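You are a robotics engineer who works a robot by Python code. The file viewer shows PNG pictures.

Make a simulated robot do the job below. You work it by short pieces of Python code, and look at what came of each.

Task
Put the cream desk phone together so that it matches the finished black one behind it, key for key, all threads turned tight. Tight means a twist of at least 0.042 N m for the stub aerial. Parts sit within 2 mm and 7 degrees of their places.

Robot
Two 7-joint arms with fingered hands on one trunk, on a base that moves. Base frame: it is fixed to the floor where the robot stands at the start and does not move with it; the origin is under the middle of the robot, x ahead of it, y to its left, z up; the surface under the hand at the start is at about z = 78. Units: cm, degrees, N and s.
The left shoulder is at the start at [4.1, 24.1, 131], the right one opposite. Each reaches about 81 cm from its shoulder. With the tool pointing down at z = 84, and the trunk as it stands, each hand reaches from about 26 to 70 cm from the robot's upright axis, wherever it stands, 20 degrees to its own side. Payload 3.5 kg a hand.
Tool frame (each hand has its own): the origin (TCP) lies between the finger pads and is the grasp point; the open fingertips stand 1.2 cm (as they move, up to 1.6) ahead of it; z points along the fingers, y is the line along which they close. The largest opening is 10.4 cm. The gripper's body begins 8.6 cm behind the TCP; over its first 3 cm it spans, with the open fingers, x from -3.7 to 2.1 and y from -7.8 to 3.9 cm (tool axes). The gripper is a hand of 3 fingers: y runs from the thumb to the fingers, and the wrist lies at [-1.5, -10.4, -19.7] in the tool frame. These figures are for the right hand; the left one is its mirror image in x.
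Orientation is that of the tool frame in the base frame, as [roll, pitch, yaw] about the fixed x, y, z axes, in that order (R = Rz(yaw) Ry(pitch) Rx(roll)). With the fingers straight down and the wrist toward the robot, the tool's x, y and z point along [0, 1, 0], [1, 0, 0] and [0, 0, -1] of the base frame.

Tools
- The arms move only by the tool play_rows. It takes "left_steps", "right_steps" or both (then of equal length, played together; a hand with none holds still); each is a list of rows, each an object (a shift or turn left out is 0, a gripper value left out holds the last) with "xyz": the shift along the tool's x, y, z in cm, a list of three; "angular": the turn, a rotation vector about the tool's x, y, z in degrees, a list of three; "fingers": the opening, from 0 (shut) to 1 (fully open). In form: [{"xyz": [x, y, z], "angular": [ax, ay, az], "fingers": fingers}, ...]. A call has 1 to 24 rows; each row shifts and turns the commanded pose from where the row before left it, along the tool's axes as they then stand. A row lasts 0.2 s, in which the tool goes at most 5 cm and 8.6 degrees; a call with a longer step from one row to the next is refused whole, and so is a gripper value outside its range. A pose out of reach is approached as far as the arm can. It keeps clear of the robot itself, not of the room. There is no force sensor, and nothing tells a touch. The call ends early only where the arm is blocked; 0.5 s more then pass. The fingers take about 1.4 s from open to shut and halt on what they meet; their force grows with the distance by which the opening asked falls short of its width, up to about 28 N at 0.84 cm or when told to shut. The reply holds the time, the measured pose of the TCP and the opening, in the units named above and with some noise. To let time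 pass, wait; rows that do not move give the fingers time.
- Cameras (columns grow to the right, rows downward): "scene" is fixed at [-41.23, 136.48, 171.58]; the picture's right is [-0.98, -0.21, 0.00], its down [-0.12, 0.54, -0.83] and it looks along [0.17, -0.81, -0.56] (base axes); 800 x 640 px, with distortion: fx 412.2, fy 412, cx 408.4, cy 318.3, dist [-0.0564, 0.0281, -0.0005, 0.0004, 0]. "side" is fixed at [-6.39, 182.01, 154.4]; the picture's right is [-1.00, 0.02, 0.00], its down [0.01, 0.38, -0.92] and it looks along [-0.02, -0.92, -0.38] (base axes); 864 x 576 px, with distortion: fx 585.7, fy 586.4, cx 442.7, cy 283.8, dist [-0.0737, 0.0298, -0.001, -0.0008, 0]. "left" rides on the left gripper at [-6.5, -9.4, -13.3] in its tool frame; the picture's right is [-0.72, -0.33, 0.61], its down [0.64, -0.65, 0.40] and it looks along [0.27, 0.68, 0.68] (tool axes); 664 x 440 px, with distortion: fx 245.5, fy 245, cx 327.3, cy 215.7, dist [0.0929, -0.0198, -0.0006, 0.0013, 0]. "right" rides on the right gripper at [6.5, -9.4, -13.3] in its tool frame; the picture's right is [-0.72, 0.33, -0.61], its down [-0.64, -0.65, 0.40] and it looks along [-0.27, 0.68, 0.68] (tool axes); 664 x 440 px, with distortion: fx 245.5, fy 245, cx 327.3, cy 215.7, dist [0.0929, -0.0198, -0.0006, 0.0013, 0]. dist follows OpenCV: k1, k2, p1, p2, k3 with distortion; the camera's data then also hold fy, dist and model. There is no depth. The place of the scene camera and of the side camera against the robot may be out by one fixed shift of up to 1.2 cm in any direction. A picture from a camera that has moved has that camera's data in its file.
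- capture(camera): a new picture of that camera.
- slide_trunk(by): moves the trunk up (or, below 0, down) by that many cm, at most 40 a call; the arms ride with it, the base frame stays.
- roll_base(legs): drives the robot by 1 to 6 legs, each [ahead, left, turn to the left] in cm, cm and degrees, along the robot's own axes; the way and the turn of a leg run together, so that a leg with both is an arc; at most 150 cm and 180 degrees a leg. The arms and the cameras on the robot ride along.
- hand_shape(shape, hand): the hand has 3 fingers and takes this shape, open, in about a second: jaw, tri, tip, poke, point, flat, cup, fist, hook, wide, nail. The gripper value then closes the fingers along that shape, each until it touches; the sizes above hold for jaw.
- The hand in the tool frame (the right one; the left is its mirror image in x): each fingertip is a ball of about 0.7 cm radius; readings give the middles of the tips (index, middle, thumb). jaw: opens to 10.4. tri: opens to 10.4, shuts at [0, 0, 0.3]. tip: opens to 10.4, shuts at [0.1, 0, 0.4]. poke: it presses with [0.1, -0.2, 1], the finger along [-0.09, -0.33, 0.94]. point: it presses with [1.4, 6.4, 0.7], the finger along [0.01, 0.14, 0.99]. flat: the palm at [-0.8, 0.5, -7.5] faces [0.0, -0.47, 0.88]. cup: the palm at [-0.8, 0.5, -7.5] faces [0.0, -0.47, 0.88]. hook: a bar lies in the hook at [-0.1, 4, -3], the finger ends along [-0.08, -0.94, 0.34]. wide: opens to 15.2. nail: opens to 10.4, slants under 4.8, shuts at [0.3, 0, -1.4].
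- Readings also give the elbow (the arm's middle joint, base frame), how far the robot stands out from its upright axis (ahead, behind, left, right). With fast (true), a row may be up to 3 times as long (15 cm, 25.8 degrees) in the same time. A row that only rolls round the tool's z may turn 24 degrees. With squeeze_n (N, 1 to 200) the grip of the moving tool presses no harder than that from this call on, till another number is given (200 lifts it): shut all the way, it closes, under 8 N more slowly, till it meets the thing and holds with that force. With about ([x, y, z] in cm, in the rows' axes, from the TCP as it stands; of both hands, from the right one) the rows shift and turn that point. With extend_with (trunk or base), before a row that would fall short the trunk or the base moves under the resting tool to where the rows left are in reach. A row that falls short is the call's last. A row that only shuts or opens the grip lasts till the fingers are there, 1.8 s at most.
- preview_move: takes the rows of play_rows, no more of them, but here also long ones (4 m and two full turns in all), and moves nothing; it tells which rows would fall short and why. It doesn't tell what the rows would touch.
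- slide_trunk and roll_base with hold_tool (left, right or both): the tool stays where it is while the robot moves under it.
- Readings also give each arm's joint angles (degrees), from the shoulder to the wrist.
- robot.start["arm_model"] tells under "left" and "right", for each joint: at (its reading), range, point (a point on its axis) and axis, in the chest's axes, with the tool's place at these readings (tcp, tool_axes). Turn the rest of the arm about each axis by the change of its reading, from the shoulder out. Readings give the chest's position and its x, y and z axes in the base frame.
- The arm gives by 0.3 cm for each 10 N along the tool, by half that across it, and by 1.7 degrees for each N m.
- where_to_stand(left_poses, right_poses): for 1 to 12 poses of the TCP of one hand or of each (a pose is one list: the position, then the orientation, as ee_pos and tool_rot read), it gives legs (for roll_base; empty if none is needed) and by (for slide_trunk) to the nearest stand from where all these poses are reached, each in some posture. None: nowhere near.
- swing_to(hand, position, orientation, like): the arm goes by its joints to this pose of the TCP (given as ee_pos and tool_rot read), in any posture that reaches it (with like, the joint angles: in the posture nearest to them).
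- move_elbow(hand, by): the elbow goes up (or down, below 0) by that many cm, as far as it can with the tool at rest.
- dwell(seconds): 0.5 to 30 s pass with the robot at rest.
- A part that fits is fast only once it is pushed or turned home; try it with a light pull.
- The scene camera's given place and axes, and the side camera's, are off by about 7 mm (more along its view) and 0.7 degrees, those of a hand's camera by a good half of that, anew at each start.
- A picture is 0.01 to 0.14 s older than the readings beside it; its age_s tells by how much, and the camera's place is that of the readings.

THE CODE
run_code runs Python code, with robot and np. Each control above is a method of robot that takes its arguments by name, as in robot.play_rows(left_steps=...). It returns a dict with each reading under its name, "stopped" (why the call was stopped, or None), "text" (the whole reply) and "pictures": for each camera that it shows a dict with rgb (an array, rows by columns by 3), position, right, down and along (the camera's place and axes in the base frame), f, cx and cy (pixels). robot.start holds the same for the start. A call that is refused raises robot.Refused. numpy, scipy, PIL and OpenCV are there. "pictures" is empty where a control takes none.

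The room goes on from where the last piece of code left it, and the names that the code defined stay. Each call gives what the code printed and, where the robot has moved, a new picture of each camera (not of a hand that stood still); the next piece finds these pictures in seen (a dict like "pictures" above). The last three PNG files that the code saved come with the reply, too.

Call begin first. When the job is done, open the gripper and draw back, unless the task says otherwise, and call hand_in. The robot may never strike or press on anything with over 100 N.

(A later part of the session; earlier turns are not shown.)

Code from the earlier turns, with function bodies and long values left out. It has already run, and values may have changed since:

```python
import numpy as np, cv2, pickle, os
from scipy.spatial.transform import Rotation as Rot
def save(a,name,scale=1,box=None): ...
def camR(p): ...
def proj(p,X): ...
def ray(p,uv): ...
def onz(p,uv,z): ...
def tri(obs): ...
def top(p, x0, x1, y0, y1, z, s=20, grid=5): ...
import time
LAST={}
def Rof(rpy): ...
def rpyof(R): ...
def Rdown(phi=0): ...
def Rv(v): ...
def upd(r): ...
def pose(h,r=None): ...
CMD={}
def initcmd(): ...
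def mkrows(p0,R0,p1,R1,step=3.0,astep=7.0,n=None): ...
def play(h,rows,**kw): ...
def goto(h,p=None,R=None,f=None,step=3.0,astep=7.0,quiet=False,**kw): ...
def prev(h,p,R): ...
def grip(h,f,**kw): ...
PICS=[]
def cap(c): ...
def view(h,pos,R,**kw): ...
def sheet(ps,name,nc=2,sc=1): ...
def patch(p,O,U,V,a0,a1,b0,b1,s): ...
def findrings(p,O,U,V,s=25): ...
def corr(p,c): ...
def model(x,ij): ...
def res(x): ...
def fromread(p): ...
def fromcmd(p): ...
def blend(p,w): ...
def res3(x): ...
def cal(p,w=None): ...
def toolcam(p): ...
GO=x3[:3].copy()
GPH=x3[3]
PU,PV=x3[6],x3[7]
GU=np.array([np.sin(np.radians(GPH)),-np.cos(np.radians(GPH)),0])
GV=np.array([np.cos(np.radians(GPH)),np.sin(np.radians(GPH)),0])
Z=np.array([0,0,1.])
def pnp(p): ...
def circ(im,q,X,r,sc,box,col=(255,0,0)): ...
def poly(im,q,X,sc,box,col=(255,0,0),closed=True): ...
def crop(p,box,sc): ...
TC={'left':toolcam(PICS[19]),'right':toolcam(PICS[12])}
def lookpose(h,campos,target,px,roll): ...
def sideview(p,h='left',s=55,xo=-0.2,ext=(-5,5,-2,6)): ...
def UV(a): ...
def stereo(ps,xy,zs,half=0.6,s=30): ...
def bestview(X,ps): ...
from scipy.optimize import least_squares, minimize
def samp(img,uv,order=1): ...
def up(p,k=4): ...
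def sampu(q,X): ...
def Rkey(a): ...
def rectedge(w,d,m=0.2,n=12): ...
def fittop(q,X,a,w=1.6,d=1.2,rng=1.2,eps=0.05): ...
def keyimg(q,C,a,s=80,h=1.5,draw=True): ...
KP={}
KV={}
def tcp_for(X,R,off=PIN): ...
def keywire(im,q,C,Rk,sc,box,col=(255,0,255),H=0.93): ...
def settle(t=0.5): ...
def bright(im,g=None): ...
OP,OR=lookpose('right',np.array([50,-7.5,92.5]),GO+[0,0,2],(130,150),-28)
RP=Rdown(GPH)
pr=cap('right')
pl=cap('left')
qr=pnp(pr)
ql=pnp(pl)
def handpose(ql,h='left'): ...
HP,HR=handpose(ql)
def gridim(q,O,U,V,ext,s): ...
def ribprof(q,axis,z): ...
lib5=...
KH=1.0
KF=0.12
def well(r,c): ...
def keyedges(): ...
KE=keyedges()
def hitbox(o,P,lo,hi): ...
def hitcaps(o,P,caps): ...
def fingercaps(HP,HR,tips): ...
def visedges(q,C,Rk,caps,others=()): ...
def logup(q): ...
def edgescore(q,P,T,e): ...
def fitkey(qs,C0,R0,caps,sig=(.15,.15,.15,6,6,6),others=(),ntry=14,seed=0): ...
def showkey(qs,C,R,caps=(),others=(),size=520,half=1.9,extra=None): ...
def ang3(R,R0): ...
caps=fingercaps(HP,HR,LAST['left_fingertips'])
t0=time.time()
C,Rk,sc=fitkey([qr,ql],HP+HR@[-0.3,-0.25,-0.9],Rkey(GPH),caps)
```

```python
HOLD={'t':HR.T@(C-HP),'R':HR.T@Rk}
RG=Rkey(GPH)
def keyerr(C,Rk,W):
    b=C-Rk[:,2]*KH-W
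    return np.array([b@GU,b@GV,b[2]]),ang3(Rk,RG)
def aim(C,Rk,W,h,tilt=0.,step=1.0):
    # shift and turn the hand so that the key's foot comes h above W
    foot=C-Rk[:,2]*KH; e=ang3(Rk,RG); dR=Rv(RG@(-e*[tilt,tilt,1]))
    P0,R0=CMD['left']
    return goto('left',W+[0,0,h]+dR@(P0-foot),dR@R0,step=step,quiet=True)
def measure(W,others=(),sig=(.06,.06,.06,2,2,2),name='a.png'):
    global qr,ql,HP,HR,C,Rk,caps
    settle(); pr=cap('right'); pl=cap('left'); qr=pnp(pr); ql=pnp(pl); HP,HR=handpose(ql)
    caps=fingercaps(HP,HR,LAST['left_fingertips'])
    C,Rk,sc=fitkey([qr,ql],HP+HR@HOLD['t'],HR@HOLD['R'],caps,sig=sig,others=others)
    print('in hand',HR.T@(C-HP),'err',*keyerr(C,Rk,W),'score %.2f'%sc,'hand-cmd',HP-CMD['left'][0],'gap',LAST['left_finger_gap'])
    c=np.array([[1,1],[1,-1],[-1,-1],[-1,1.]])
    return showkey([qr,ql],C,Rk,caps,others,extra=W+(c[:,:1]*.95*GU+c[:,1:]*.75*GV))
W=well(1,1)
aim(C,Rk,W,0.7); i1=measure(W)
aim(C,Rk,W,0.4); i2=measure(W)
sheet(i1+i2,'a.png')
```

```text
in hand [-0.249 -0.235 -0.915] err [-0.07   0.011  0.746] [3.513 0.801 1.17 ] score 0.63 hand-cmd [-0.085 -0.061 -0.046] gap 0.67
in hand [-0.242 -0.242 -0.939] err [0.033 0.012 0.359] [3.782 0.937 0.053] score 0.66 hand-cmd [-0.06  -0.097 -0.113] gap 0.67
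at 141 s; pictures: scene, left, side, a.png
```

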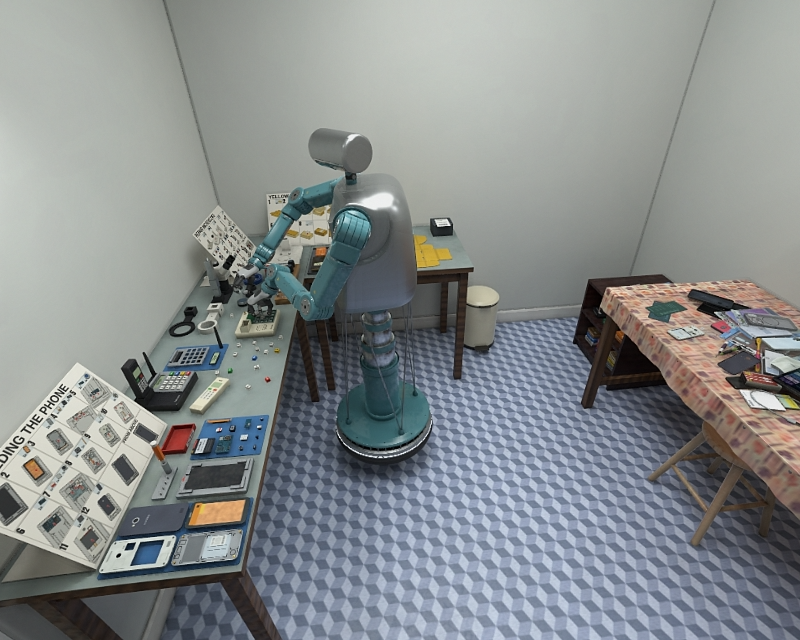

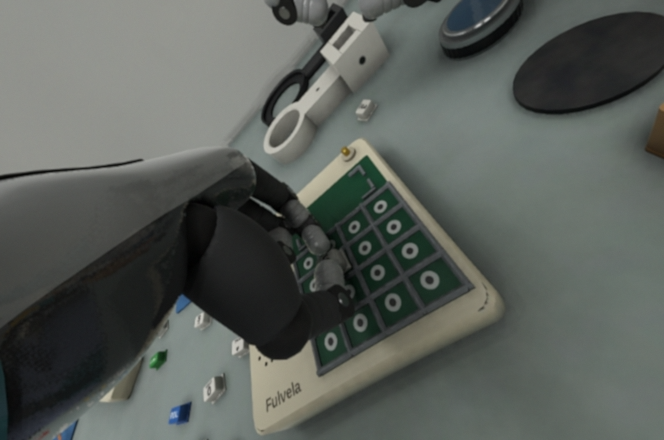

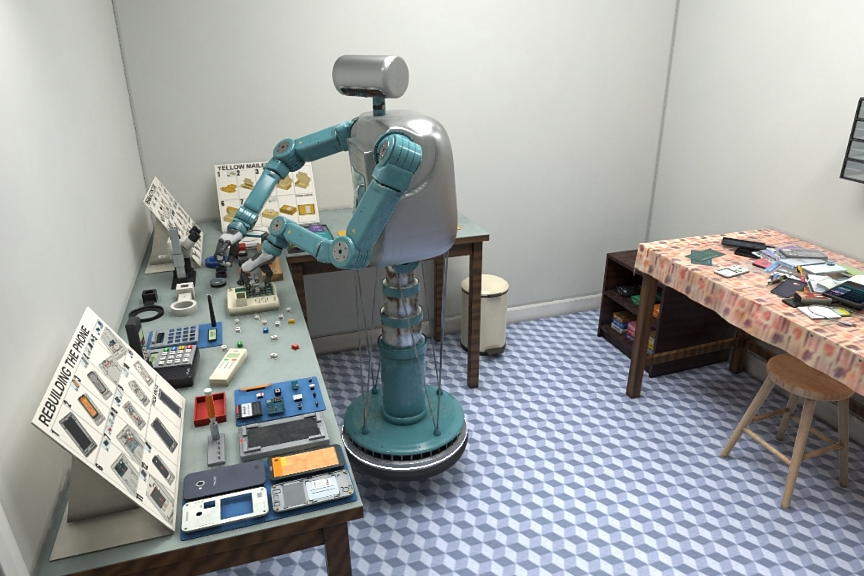

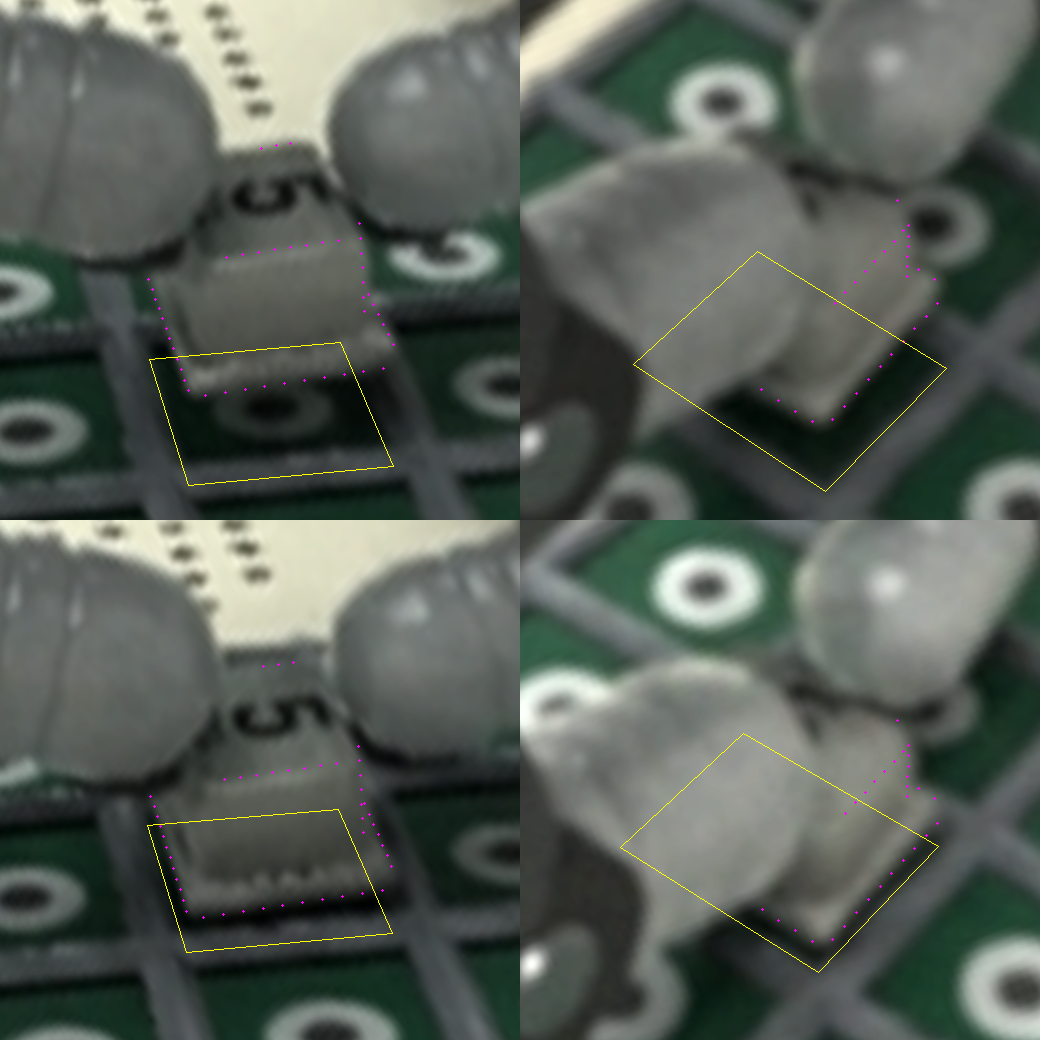

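```python
aim(C,Rk,W,0.17); i1=measure(W)
r=grip('left',0.14); print(r['left_finger_gap'],r['left_fingertips'])
goto('left',CMD['left'][0]+[0,0,4],step=0.8); settle()
pr=cap('right'); pl=cap('left'); qr=pnp(pr); ql=pnp(pl); HP,HR=handpose(ql); caps=fingercaps(HP,HR,LAST['left_fingertips'])
C,Rk,sc=fitkey([qr,ql],W+[0,0,KH],RG,caps,sig=(.08,.08,.08,3,3,3)); print(keyerr(C,Rk,W),sc)
sheet(i1+showkey([qr,ql],C,Rk,caps),'a.png')
```

```text
in hand [-0.216 -0.26  -0.988] err [0.046 0.013 0.275] [ 4.706 -0.753 -0.522] score 0.56 hand-cmd [-0.033 -0.129 -0.058] gap 0.67
1.53 [[-0.27, 1.5, -1.28], [0.97, -0.42, -4.8], [-0.27, -1.55, -1.51]]
left at [47.72 12.2  85.41] err [-0.09 -0.14  0.02] [0.4 0.1 0. ] gap 1.53 t 145.1
(array([-0.065,  0.034, -0.03 ]), array([1.594, 3.769, 2.291])) 0.6181059687489109
at 146 s; pictures: scene, left, side, a.png
```

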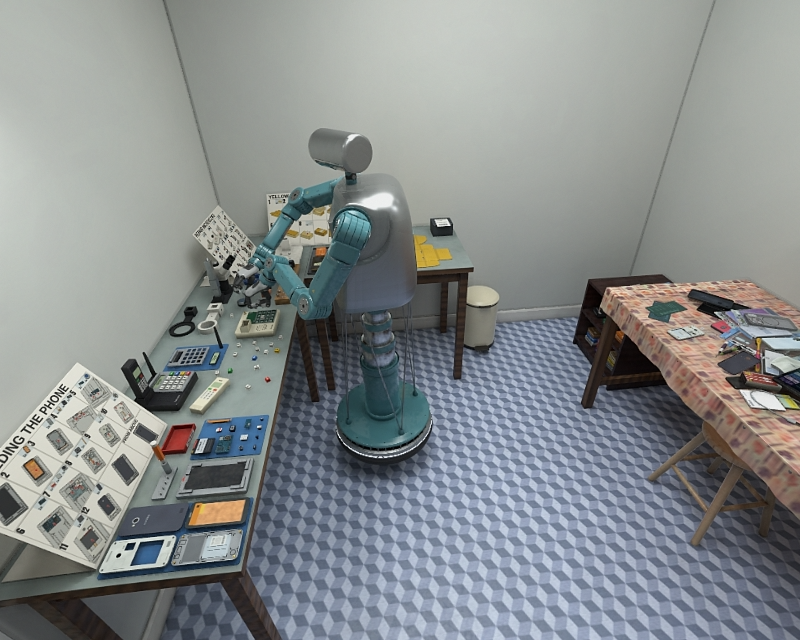

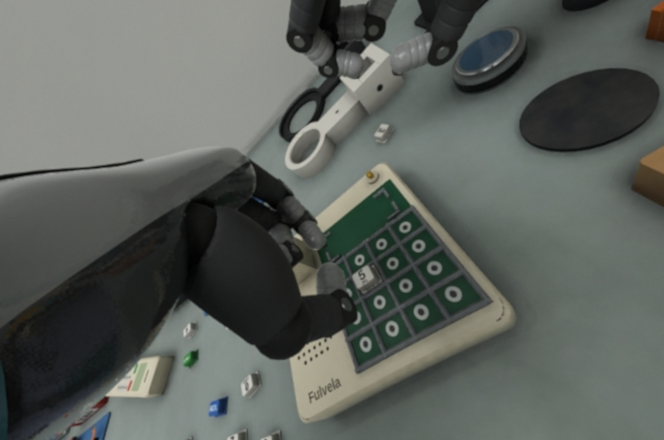

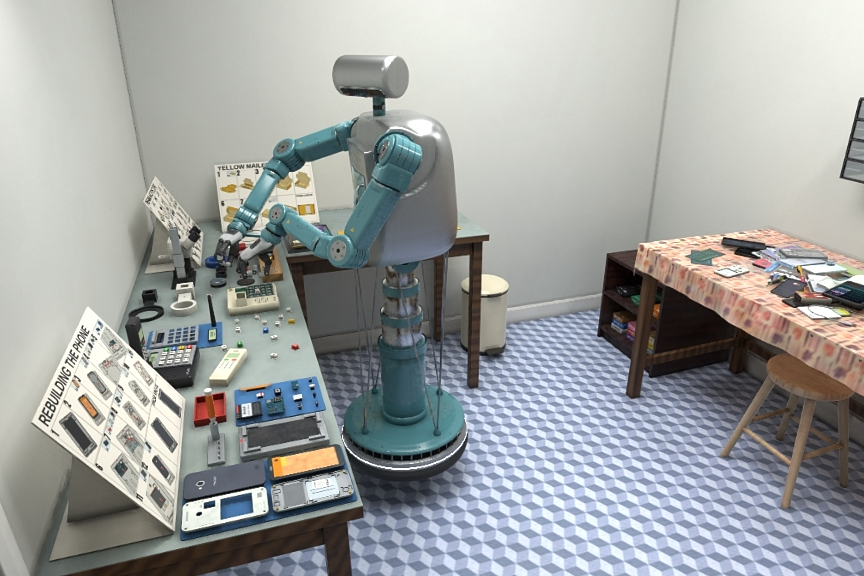

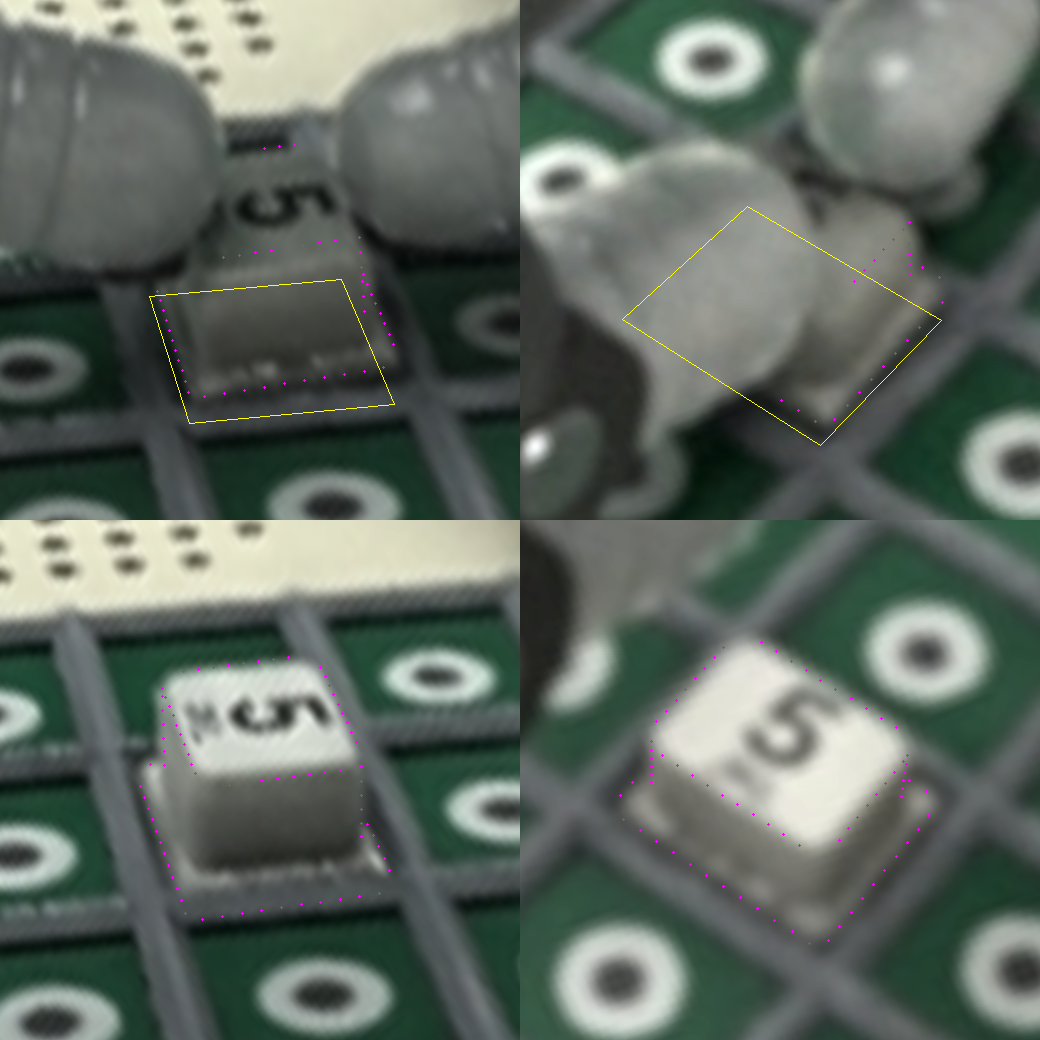

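```python
Q={i:pnp(PICS[i]) for i in (9,10,11,12,13,14,15,16,17,18,19,20,21,22,23,24,25)}
def G(u,v,z=0.): return GO+u*GU+v*GV+z*Z
def toG(X): d=np.array(X)-GO; return np.array([d@GU,d@GV,d[2]])
print('logo z',stereo([Q[i] for i in(12,13,15,16,17,18,22)],G(-7.6,-3.6)[:2],np.arange(80.5,81.5,0.02),1.0))
print('dots z',stereo([Q[i] for i in(12,13,15,16,17,18,19)],G(-7.6,0)[:2],np.arange(80.7,81.4,0.02),1.6))
def gpatch(q,z,ext,s): 
    im=patch(q,G(0,0,z),GU,GV,*ext,s)[0]
    for u in range(int(np.ceil(ext[0])),int(ext[1])+1):
        cv2.putText(im,str(u),(int((u-ext[0])*s)-6,12),0,.4,(255,0,0),1)
        for v in range(int(np.ceil(ext[2])),int(ext[3])+1): cv2.drawMarker(im,(int((u-ext[0])*s),int((ext[3]-v)*s)),(255,0,0),0,4,1)
    for v in range(int(np.ceil(ext[2])),int(ext[3])+1): cv2.putText(im,str(v),(2,int((ext[3]-v)*s)+4),0,.4,(255,0,0),1)
    return im
save(gpatch(Q[12],0,(-12,6,-6,11),55),'a.png')
sheet([gpatch(Q[i],z,(-12,-4,3,10),55) for z in (2.0,2.5) for i in (9,15,22)],'b.png',3)
```

```text
logo z (np.float64(81.03999999999989), np.float32(0.9518379))
dots z (np.float64(81.03999999999994), np.float32(0.9830295))
at 146 s; pictures: a.png, b.png
```

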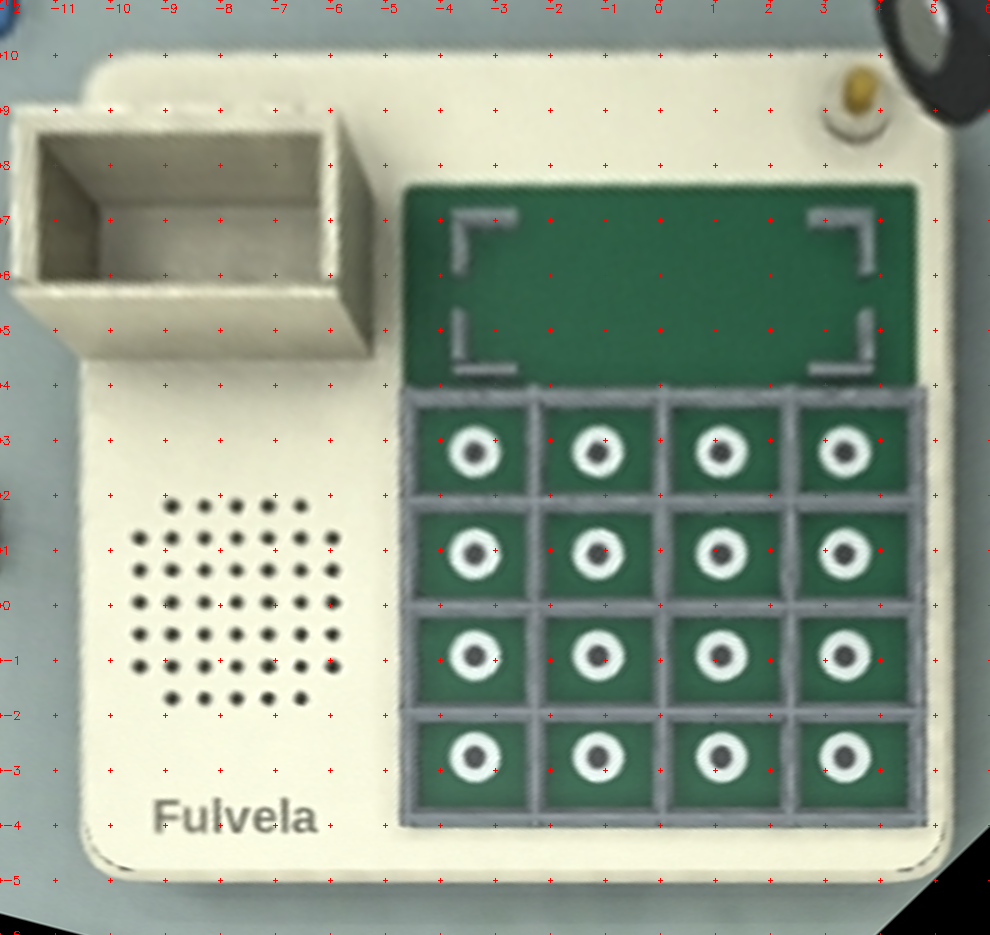

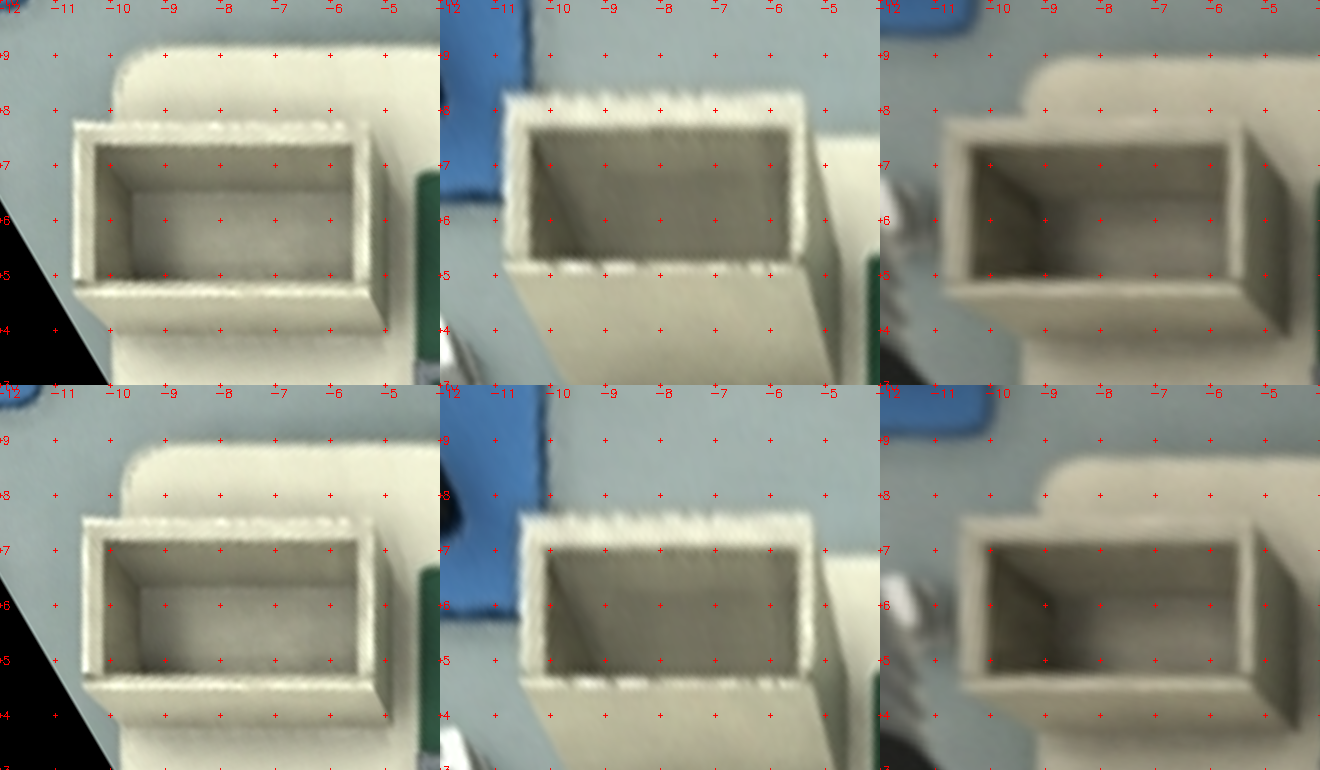

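```python
lib6=r'''
LM={}
LS=25
def gray(im): return im.astype(np.float32)@np.array([.5,.25,.25],np.float32)
def addlm(name,q,O,hu,hv,Oq=None,aq=None,thr=.85,w=1.):
    U,V=(GU,GV) if aq is None else UV(aq)
    T=gray(patch(q,O if Oq is None else Oq,U,V,-hu,hu,-hv,hv,LS)[0])
    LM[name]=dict(O=np.array(O),hu=hu,hv=hv,T=cv2.GaussianBlur(T,(0,0),.8),thr=thr,w=w)
def findlm(q,L,m=.32):
    uv=proj(q,np.array([L['O']+a*L['hu']*GU+b*L['hv']*GV for a in(-1,1) for b in(-1,1)]))
    if uv.min()<0 or uv[:,0].max()>663 or uv[:,1].max()>439: return None
    g=gray(patch(q,L['O'],GU,GV,-L['hu']-m,L['hu']+m,-L['hv']-m,L['hv']+m,LS)[0])
    r=cv2.matchTemplate(g,L['T'],cv2.TM_CCOEFF_NORMED); y,x=np.unravel_index(r.argmax(),r.shape)
    if r[y,x]<L['thr'] or not(0<y<r.shape[0]-1 and 0<x<r.shape[1]-1): return None
    dx=(r[y,x-1]-r[y,x+1])/(2*(r[y,x-1]-2*r[y,x]+r[y,x+1])); dy=(r[y-1,x]-r[y+1,x])/(2*(r[y-1,x]-2*r[y,x]+r[y+1,x]))
    return L['O']+((x+dx)/LS-m)*GU-((y+dy)/LS-m)*GV
OFF={'left':np.zeros(3),'right':np.zeros(3)}
def cal2(p):
    q=cal(p); q['position']=q['position']+OFF[p['cam']]; return q
def pnp(p,q0=None,m=.32,verbose=False):
    q0=q0 or cal2(p); q=q0
    for it in range(2):
        X=[];uv=[];w=[];nm=[]
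        for k,L in LM.items():
            Y=findlm(q,L,m if it==0 else .2)
            if Y is not None: X.append(L['O']);uv.append(proj(q,Y));w.append(L['w']);nm.append(k)
        if len(X)<3: print('few landmarks',p['cam'],nm); q=dict(q0); q['nlm']=len(X); return q
        X=np.array(X);uv=np.array(uv);w=np.array(w)[:,None]
        so=least_squares(lambda c:np.r_[(w*(proj(corr(q0,c),X)-uv)).ravel()/0.1,c[:3]/0.15,c[3:]/0.2],np.zeros(6),loss='soft_l1',f_scale=2)
        q=corr(q0,so.x)
    q['nlm']=len(X); q['rms']=np.sqrt(np.mean((proj(q,X)-uv)**2))
    if verbose: print(p['cam'],so.x,dict(zip(nm,np.round(np.linalg.norm(proj(q,X)-uv,axis=1),2).tolist())))
    return q
LAYOUT=[['1','2','3','CALL'],['4','5','6','RDL'],['7','8','9','MUTE'],['*','0','#','END']]
RC={k:(r,c) for r,row in enumerate(LAYOUT) for c,k in enumerate(row)}
PLACED={}
def topfit(qs,C0,R0,caps=(),others=()):
    # seated key: top face only, linear light
    P,N=rectedge(1.6,1.2)
    vis=[]
    for q in qs:
        Wd=C0+P@R0.T; vis.append(~hitcaps(q['position'],Wd,caps))
    def cost(v,e):
        C=C0+v[:3];R=R0@Rv(v[3:]); t=0
        for q,m in zip(qs,vis):
            if m.sum()<4: continue
            i=sampu(q,C+(P-e*N)[m]@R.T); o=sampu(q,C+(P+e*N)[m]@R.T); md=np.median(sampu(q,C+(P-.12*N)[m]@R.T),0)
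            t-=np.sum(np.minimum(np.linalg.norm(o-md,axis=1),110)-np.minimum(np.linalg.norm(i-md,axis=1),110))
        return t/48+.02*np.sum(v[3:5]**2)
    v=np.zeros(6)
    for e in(.12,.06):
        so=minimize(cost,v,args=(e,),method='Nelder-Mead',options=dict(initial_simplex=v+np.vstack([np.zeros(6),np.diag([.06,.06,.06,3,3,3])]),xatol=2e-3,fatol=1e-2)); v=so.x
    return C0+v[:3],R0@Rv(v[3:]),-so.fun
def register(k,C):
    r,c=RC[k]; LM.pop('r%d%d'%(r,c),None); PLACED[k]=C
    addlm('k'+k,KV[k],C,.68,.48,Oq=KP[k][0],aq=KP[k][1],thr=.8,w=.35)
def others(): return [(C,RG) for C in PLACED.values()]
PIN=np.array([-0.27,-0.2,-0.95])  # where the middle of the key's top should be, tool frame
def reach(h,p,R):
    t=prev(h,p,R)
    if 'every row is in reach' not in t: raise RuntimeError('out of reach %s %s'%(p,t))
def via(p,R,zs,h='left',step=2.5):
    P0,R0=CMD[h]
    if P0[2]<zs-.3: goto(h,[P0[0],P0[1],zs],step=1.5,quiet=True)
    reach(h,[p[0],p[1],max(zs,p[2])],R)
    goto(h,[p[0],p[1],max(zs,p[2])],R,step=step,quiet=True)
    if p[2]<zs: reach(h,p,R); goto(h,p,R,step=1.5,quiet=True)
def pick(k,rel=0,zs=85.5,depth=0.,fopen=None):
    # rel: hand yaw minus key yaw (0, 180 or +-90)
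    global HOLD
    C,a=KP[k]; ph=(a+rel+2+180)%360-180; R=Rdown(ph)
    fo=fopen or (0.19 if rel%180==0 else 0.23)
    grip('left',fo)
    T=tcp_for(C-[0,0,depth],R,PIN)-OFF['left']
    via(T+[0,0,2.5]+R@[1.5,0,0],R,zs); settle(); p=cap('left'); q=cal2(p)
    C2,a2,sc=fittop(q,C,a,rng=0.3); im0=keyimg(q,C2,a2,s=520/3); print(k,'seen',C2-C,round(a2-a,1),round(sc))
    if sc<18 or np.linalg.norm(C2-C)>.45: save(im0,'a.png'); raise RuntimeError('bad look')
    C=.75*C2+.25*C; a=(a+a2)/2; ph=(a+rel+2+180)%360-180; R=Rdown(ph); T=tcp_for(C-[0,0,depth],R,PIN)-OFF['left']
    goto('left',T+[0,0,1.2],R,step=1,quiet=True); goto('left',T,R,step=.6,quiet=True); settle()
    p1=cap('left'); e=pose('left')[0]-T
    r=grip('left',0.0,squeeze_n=5); g=r['left_finger_gap']
    goto('left',T+[0,0,2],step=.7,quiet=True); settle(); p2=cap('left')
    R0=R.T@Rkey(ph-rel-4); q=dict(p2); q.update({n:TC['left'][n] for n in('position','right','down','along')})
    caps=fingercaps(np.zeros(3),np.eye(3),LAST['left_fingertips'])
    HOLD={'t':PIN+[.03,-.03,-depth],'R':R0,'k':k}
    print('read-cmd',e,'gap',g,LAST['left_finger_gap'],LAST['left_fingertips'])
    ims=[]
    for p in(p1,p2):
        box=(305,230,370,295); im=bright(crop(p,box,8)); keywire(im,q,HOLD['t'],R0,8,box,H=1.0); ims.append(im)
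    return [cv2.resize(im0,(520,520))]+ims
'''
open('lib6.py','w').write(lib6); exec(lib6)
for r_ in range(4):
    for c_ in range(4): addlm('r%d%d'%(r_,c_),Q[12],G((c_-1.5)*PU,(1.5-r_)*PV),.6,.6)
for n,(u,v,hu,hv) in dict(F=(-8.8,-3.85,.68,.56),lv=(-7.7,-3.85,.6,.56),la=(-6.6,-3.85,.68,.56),d1=(-9.1,1.5,.72,.72),d2=(-6.3,1.5,.72,.72),d3=(-9.1,-1.4,.72,.72),d4=(-6.3,-1.4,.72,.72),d5=(-7.7,0,.88,.88),c1=(4.5,7.55,.32,.32),c2=(-4.5,7.55,.32,.32)).items(): addlm(n,Q[12],G(u,v,-.005),hu,hv,w=.7 if n[0]!='c' else .3,thr=.85 if n[0]!='c' else .95)
OFF['left']=np.array([-.04,-.08,-.05]); OFF['right']=np.array([.2,-.14,-.02])
q1=pnp(pr,verbose=True); q2=pnp(pl,verbose=True); print(q1['position']-qr['position'],q2['position']-ql['position'])
C,Rk,sc=topfit([q1,q2],W+[0,0,KH],RG,caps); print(keyerr(C,Rk,W),toG(C)-toG(W),sc)
register('5',C)
q2=pnp(pl,verbose=True)
sheet(pick('7'),'a.png',3)
```

```text
right [-0.01   0.031  0.038  0.016  0.054 -0.047] {'r00': 0.05, 'r01': 0.02, 'r02': 0.04, 'r03': 0.02, 'r12': 0.05, 'r13': 0.04, 'r20': 0.06, 'r21': 0.03, 'r22': 0.04, 'r23': 0.06, 'r30': 0.01, 'r31': 0.03, 'r32': 0.05, 'F': 0.03, 'lv': 0.06, 'la': 0.04, 'd1': 0.02, 'd2': 0.04, 'd3': 0.06, 'd4': 0.05, 'd5': 0.03, 'c1': 0.15, 'c2': 0.06}
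left [ 0.042 -0.028  0.015 -0.014 -0.124  0.098] {'r01': 0.02, 'r02': 0.1, 'r03': 0.02, 'r12': 0.03, 'r13': 0.08, 'r21': 0.05, 'r22': 0.01, 'r23': 0.01, 'r30': 0.02, 'r31': 0.03, 'r32': 0.04, 'r33': 0.06, 'F': 0.03, 'lv': 0.03, 'la': 0.02, 'c1': 0.3}
[ 0.026  0.02  -0.03 ] [-0.021 -0.019 -0.015]
(array([ 0.013, -0.003, -0.02 ]), array([ 0.091, -1.008,  0.809])) [-0.004 -0.005  0.979] 168.09934576084063
left [ 0.041 -0.025  0.014 -0.007 -0.123  0.092] {'r01': 0.01, 'r02': 0.1, 'r03': 0.02, 'r12': 0.03, 'r13': 0.09, 'r21': 0.04, 'r22': 0.01, 'r23': 0.01, 'r30': 0.03, 'r31': 0.03, 'r32': 0.05, 'r33': 0.06, 'F': 0.03, 'lv': 0.03, 'la': 0.03, 'c1': 0.29, 'k5': 0.76}
7 seen [ 0.014 -0.14   0.   ] 0.2 47
read-cmd [ 0.039 -0.172 -0.01 ] gap 0.68 0.0 [[-0.55, 0.38, -1.47], [0.9, -0.4, -4.98], [-0.17, -0.9, -1.51]]
at 156 s; pictures: scene, left, side, a.png
```

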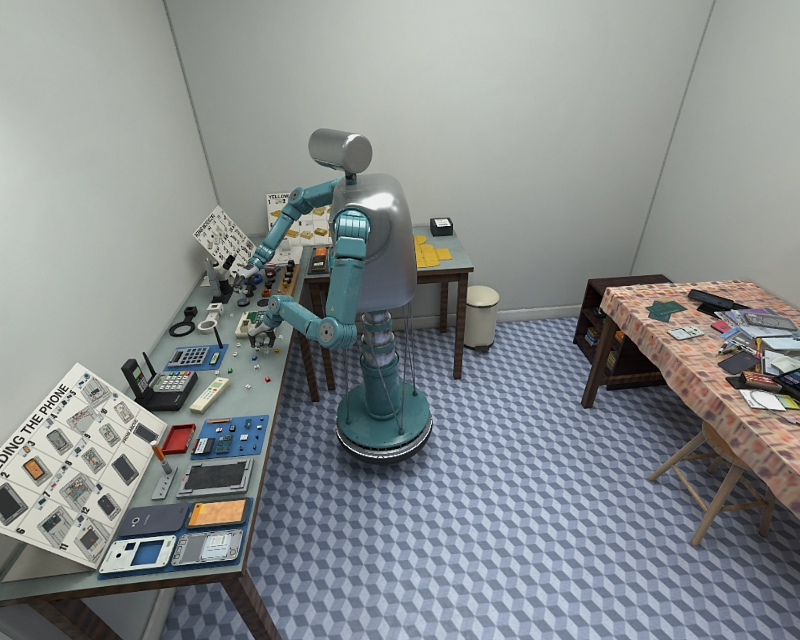

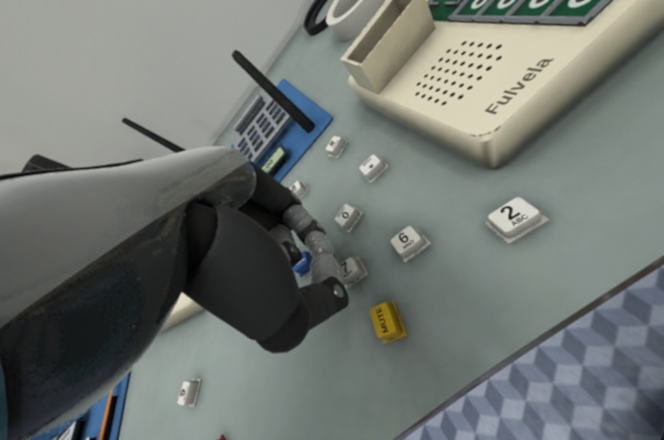

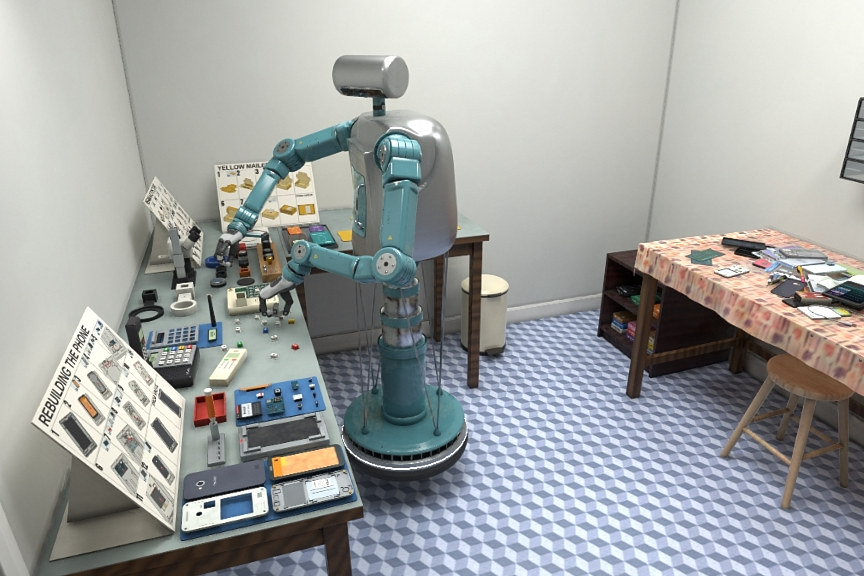

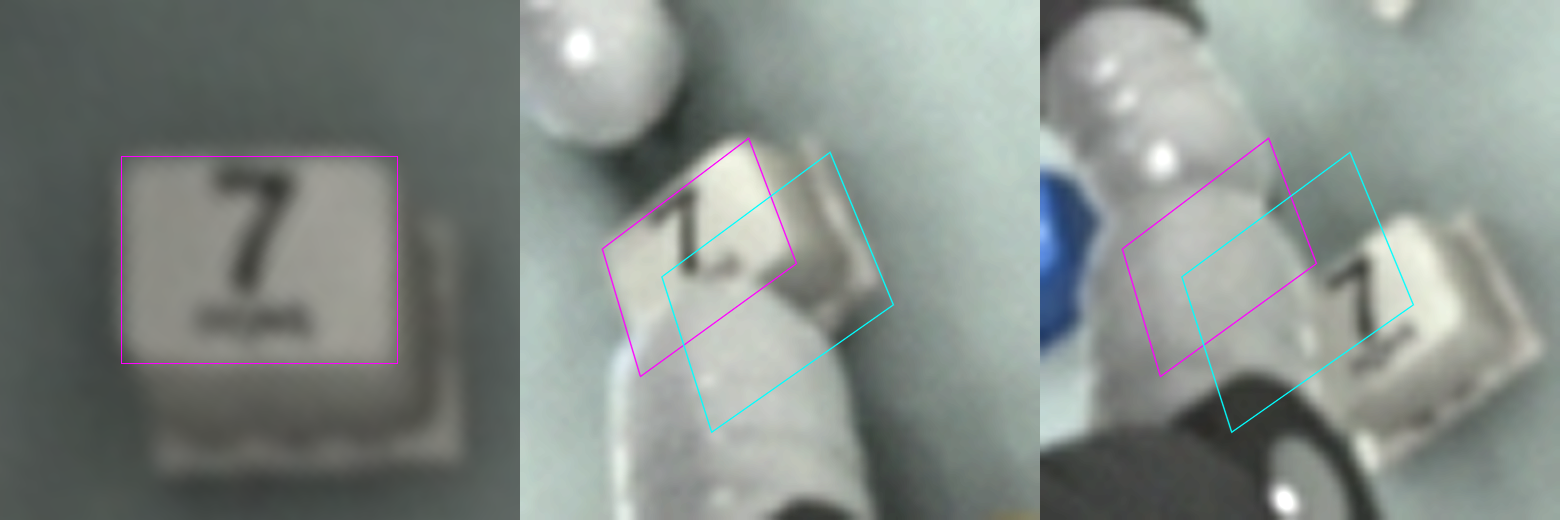

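```python
def relook(k,rng=.8):
    q=cal2(cap('left')); C,a=KP[k]; C2,a2,sc=fittop(q,C,a,rng=rng); print(k,'moved',C2-C,a2-a,sc); return C2,a2,q
KP0={k:(v[0].copy(),v[1]) for k,v in KP.items()}
src=open('lib6.py').read().replace("Oq=KP[k][0],aq=KP[k][1]","Oq=KP0[k][0],aq=KP0[k][1]")
def redef(src,name):
    import re
    m=re.search(r'^def %s\(.*?(?=^\S|\Z)'%name,src[src.index('def %s('%name):].replace('def %s('%name,'XX',0),re.S|re.M)
    i=src.index('def %s('%name); lines=src[i:].split('\n'); out=[lines[0]]
    for l in lines[1:]:
        if l and not l.startswith(' '): break
        out.append(l)
    exec('\n'.join(out),globals())
redef(src,'register')
grip('left',0.19); goto('left',CMD['left'][0]+[0,1.5,1]); settle()
C2,a2,q=relook('7'); KP['7']=(C2,a2)
sheet(pick('7',zs=80,depth=.16),'a.png',3)
```

```text
left at [37.7  31.1  81.06] err [ 0.04 -0.1   0.03] [ 0.4  0.1 -0.3] gap 1.99 t 157.5
7 moved [-0.039 -0.229  0.   ] 0.27990425183884504 47.1899299621582
7 seen [ 0.034 -0.037  0.   ] -1.3 46
read-cmd [-0.03  -0.188  0.12 ] gap 0.86 0.74 [[-0.41, 0.99, -1.29], [0.8, -0.3, -5.76], [-0.29, -1.29, -1.47]]
at 165 s; pictures: scene, left, side, a.png
```

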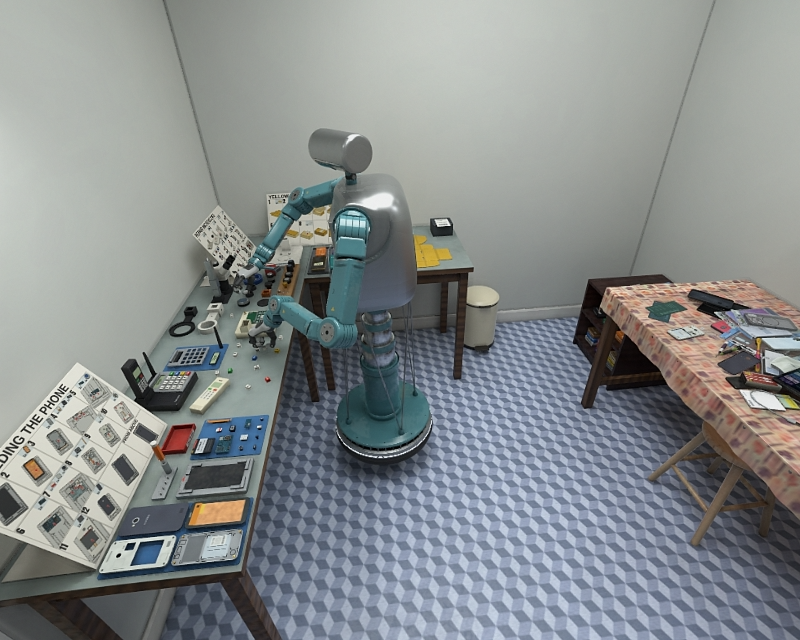

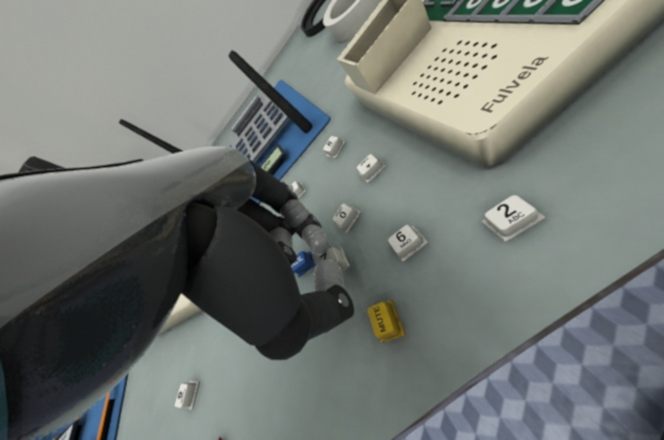

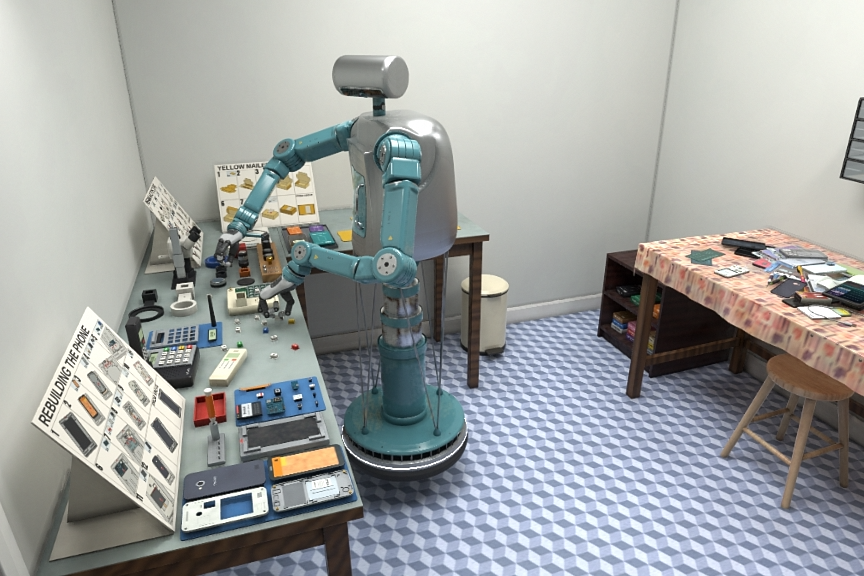

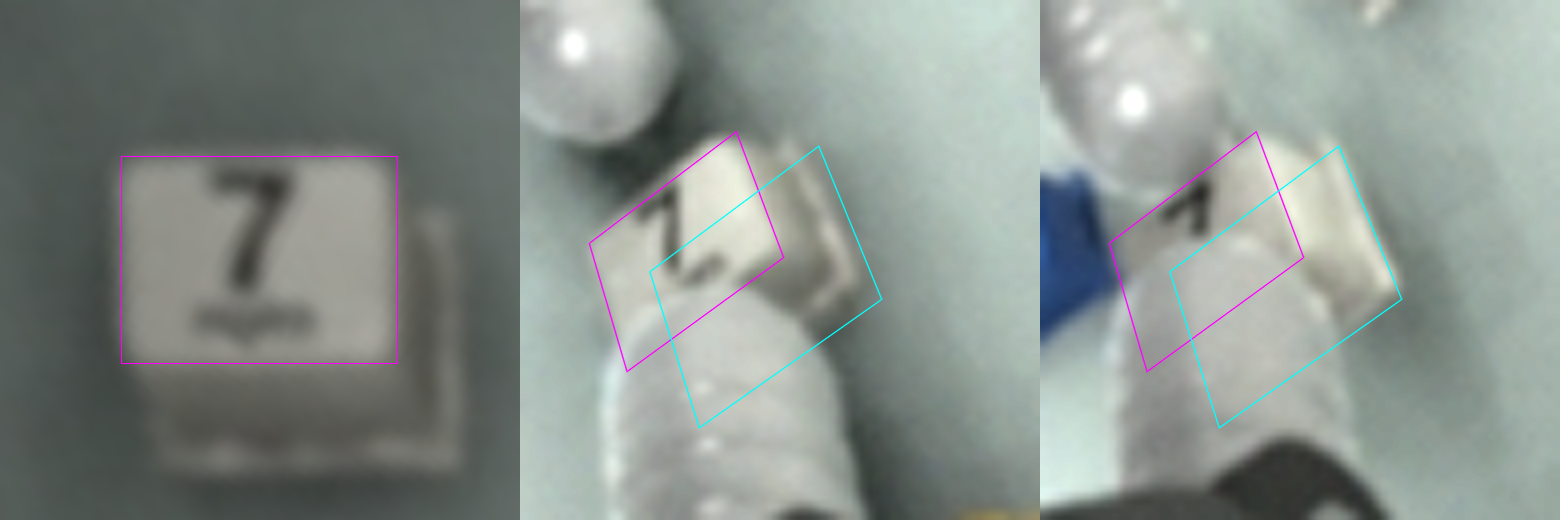

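```python
lib7=r'''
def held(): 
    g=LAST['left_finger_gap']
    if g<0.35: raise RuntimeError('key lost, gap %s'%g)
def measure(W,sig=(.05,.05,.05,1.5,1.5,1.5),keep=0.5):
    global qr,ql,HP,HR,C,Rk,caps
    settle(); held(); pr=cap('right'); pl=cap('left'); qr=pnp(pr); ql=pnp(pl); HP,HR=handpose(ql)
    caps=fingercaps(HP,HR,LAST['left_fingertips'])
    C,Rk,sc=fitkey([qr,ql],HP+HR@HOLD['t'],HR@HOLD['R'],caps,sig=sig,others=others())
    t=HR.T@(C-HP); R=HR.T@Rk
    print(' in hand',t,'err',*keyerr(C,Rk,W),'sc %.2f'%sc,'hand-cmd',HP-CMD['left'][0],'gap',LAST['left_finger_gap'],'lm',qr['nlm'],ql['nlm'])
    HOLD['t']=keep*HOLD['t']+(1-keep)*t; HOLD['R']=HOLD['R']@Rv((1-keep)*ang3(R,HOLD['R']))
    c=np.array([[1,1],[1,-1],[-1,-1],[-1,1.]])
    ims=showkey([qr,ql],C,Rk,caps,others(),size=400,extra=W+(c[:,:1]*.95*GU+c[:,1:]*.75*GV))
    C=HP+HR@HOLD['t']; Rk=HR@HOLD['R']
    return ims
def hover(k,zs=85.5):
    global W
    held(); W=well(*RC[k]); R=Rdown(GPH+4); HOLD['t']=np.array([-.24,-.2,-.98])
    via(tcp_for(W+[0,0,KH+2.2],R,HOLD['t'])-OFF['left'],R,zs,step=2.)
    i1=measure(W,sig=(.15,.15,.12,5,6,5),keep=0.)
    aim(C,Rk,W,0.75); i2=measure(W,sig=(.07,.07,.07,2.5,2.5,2.5),keep=.4)
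    return i1+i2
def drop(k,h=None,fo=0.13):
    global C,Rk,qr,ql
    h=h or max(.22,-HOLD['t'][2]-.68)
    aim(C,Rk,W,h+.15); i1=measure(W,keep=.7)
    e,ea=keyerr(C,Rk,W)
    if np.abs(e[:2]).max()>.09:
        aim(C,Rk,W,h+.15); i1=measure(W,keep=.7)
    aim(C,Rk,W,h); settle()
    grip('left',fo)
    goto('left',CMD['left'][0]+[0,0,1.2],step=.6,quiet=True); goto('left',CMD['left'][0]+[0,0,3]-1.5*GU,step=1.5,quiet=True)
    return i1+check(k)
def check(k):
    global C,Rk,qr,ql
    W=well(*RC[k]); r,c=RC[k]; LM.pop('r%d%d'%(r,c),None)
    settle(); qr=pnp(cap('right')); ql=pnp(cap('left')); HP,HR=handpose(ql); caps=fingercaps(HP,HR,LAST['left_fingertips'])
    C,Rk,sc=topfit([qr,ql],W+[0,0,KH],RG,caps); e=toG(C)-toG(W); ea=ang3(Rk,RG)
    ok=abs(e[2]-.98)<.07 and np.abs(e[:2]).max()<.11 and np.abs(ea).max()<4.5
    print('SEATED' if ok else 'NOT SEATED?',k,e,ea,round(sc))
    if ok: register(k,C)
    return showkey([qr,ql],W+[0,0,.98],RG,caps,[(c_,RG) for n,c_ in PLACED.items() if n!=k],size=400)
'''
open('lib7.py','w').write(lib7); exec(lib7)
sheet(hover('7'),'a.png',4)
```

```text
in hand [-0.259 -0.165 -1.061] err [-0.007  0.029  2.264] [-0.118  0.672 -0.937] sc 0.62 hand-cmd [-0.052 -0.064 -0.065] gap 0.74 lm 22 18
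 in hand [-0.247 -0.16  -1.031] err [-0.008 -0.041  0.762] [ 0.969  1.672 -0.12 ] sc 0.61 hand-cmd [-0.107 -0.105 -0.023] gap 0.74 lm 15 14
at 171 s; pictures: scene, left, side, a.png
```

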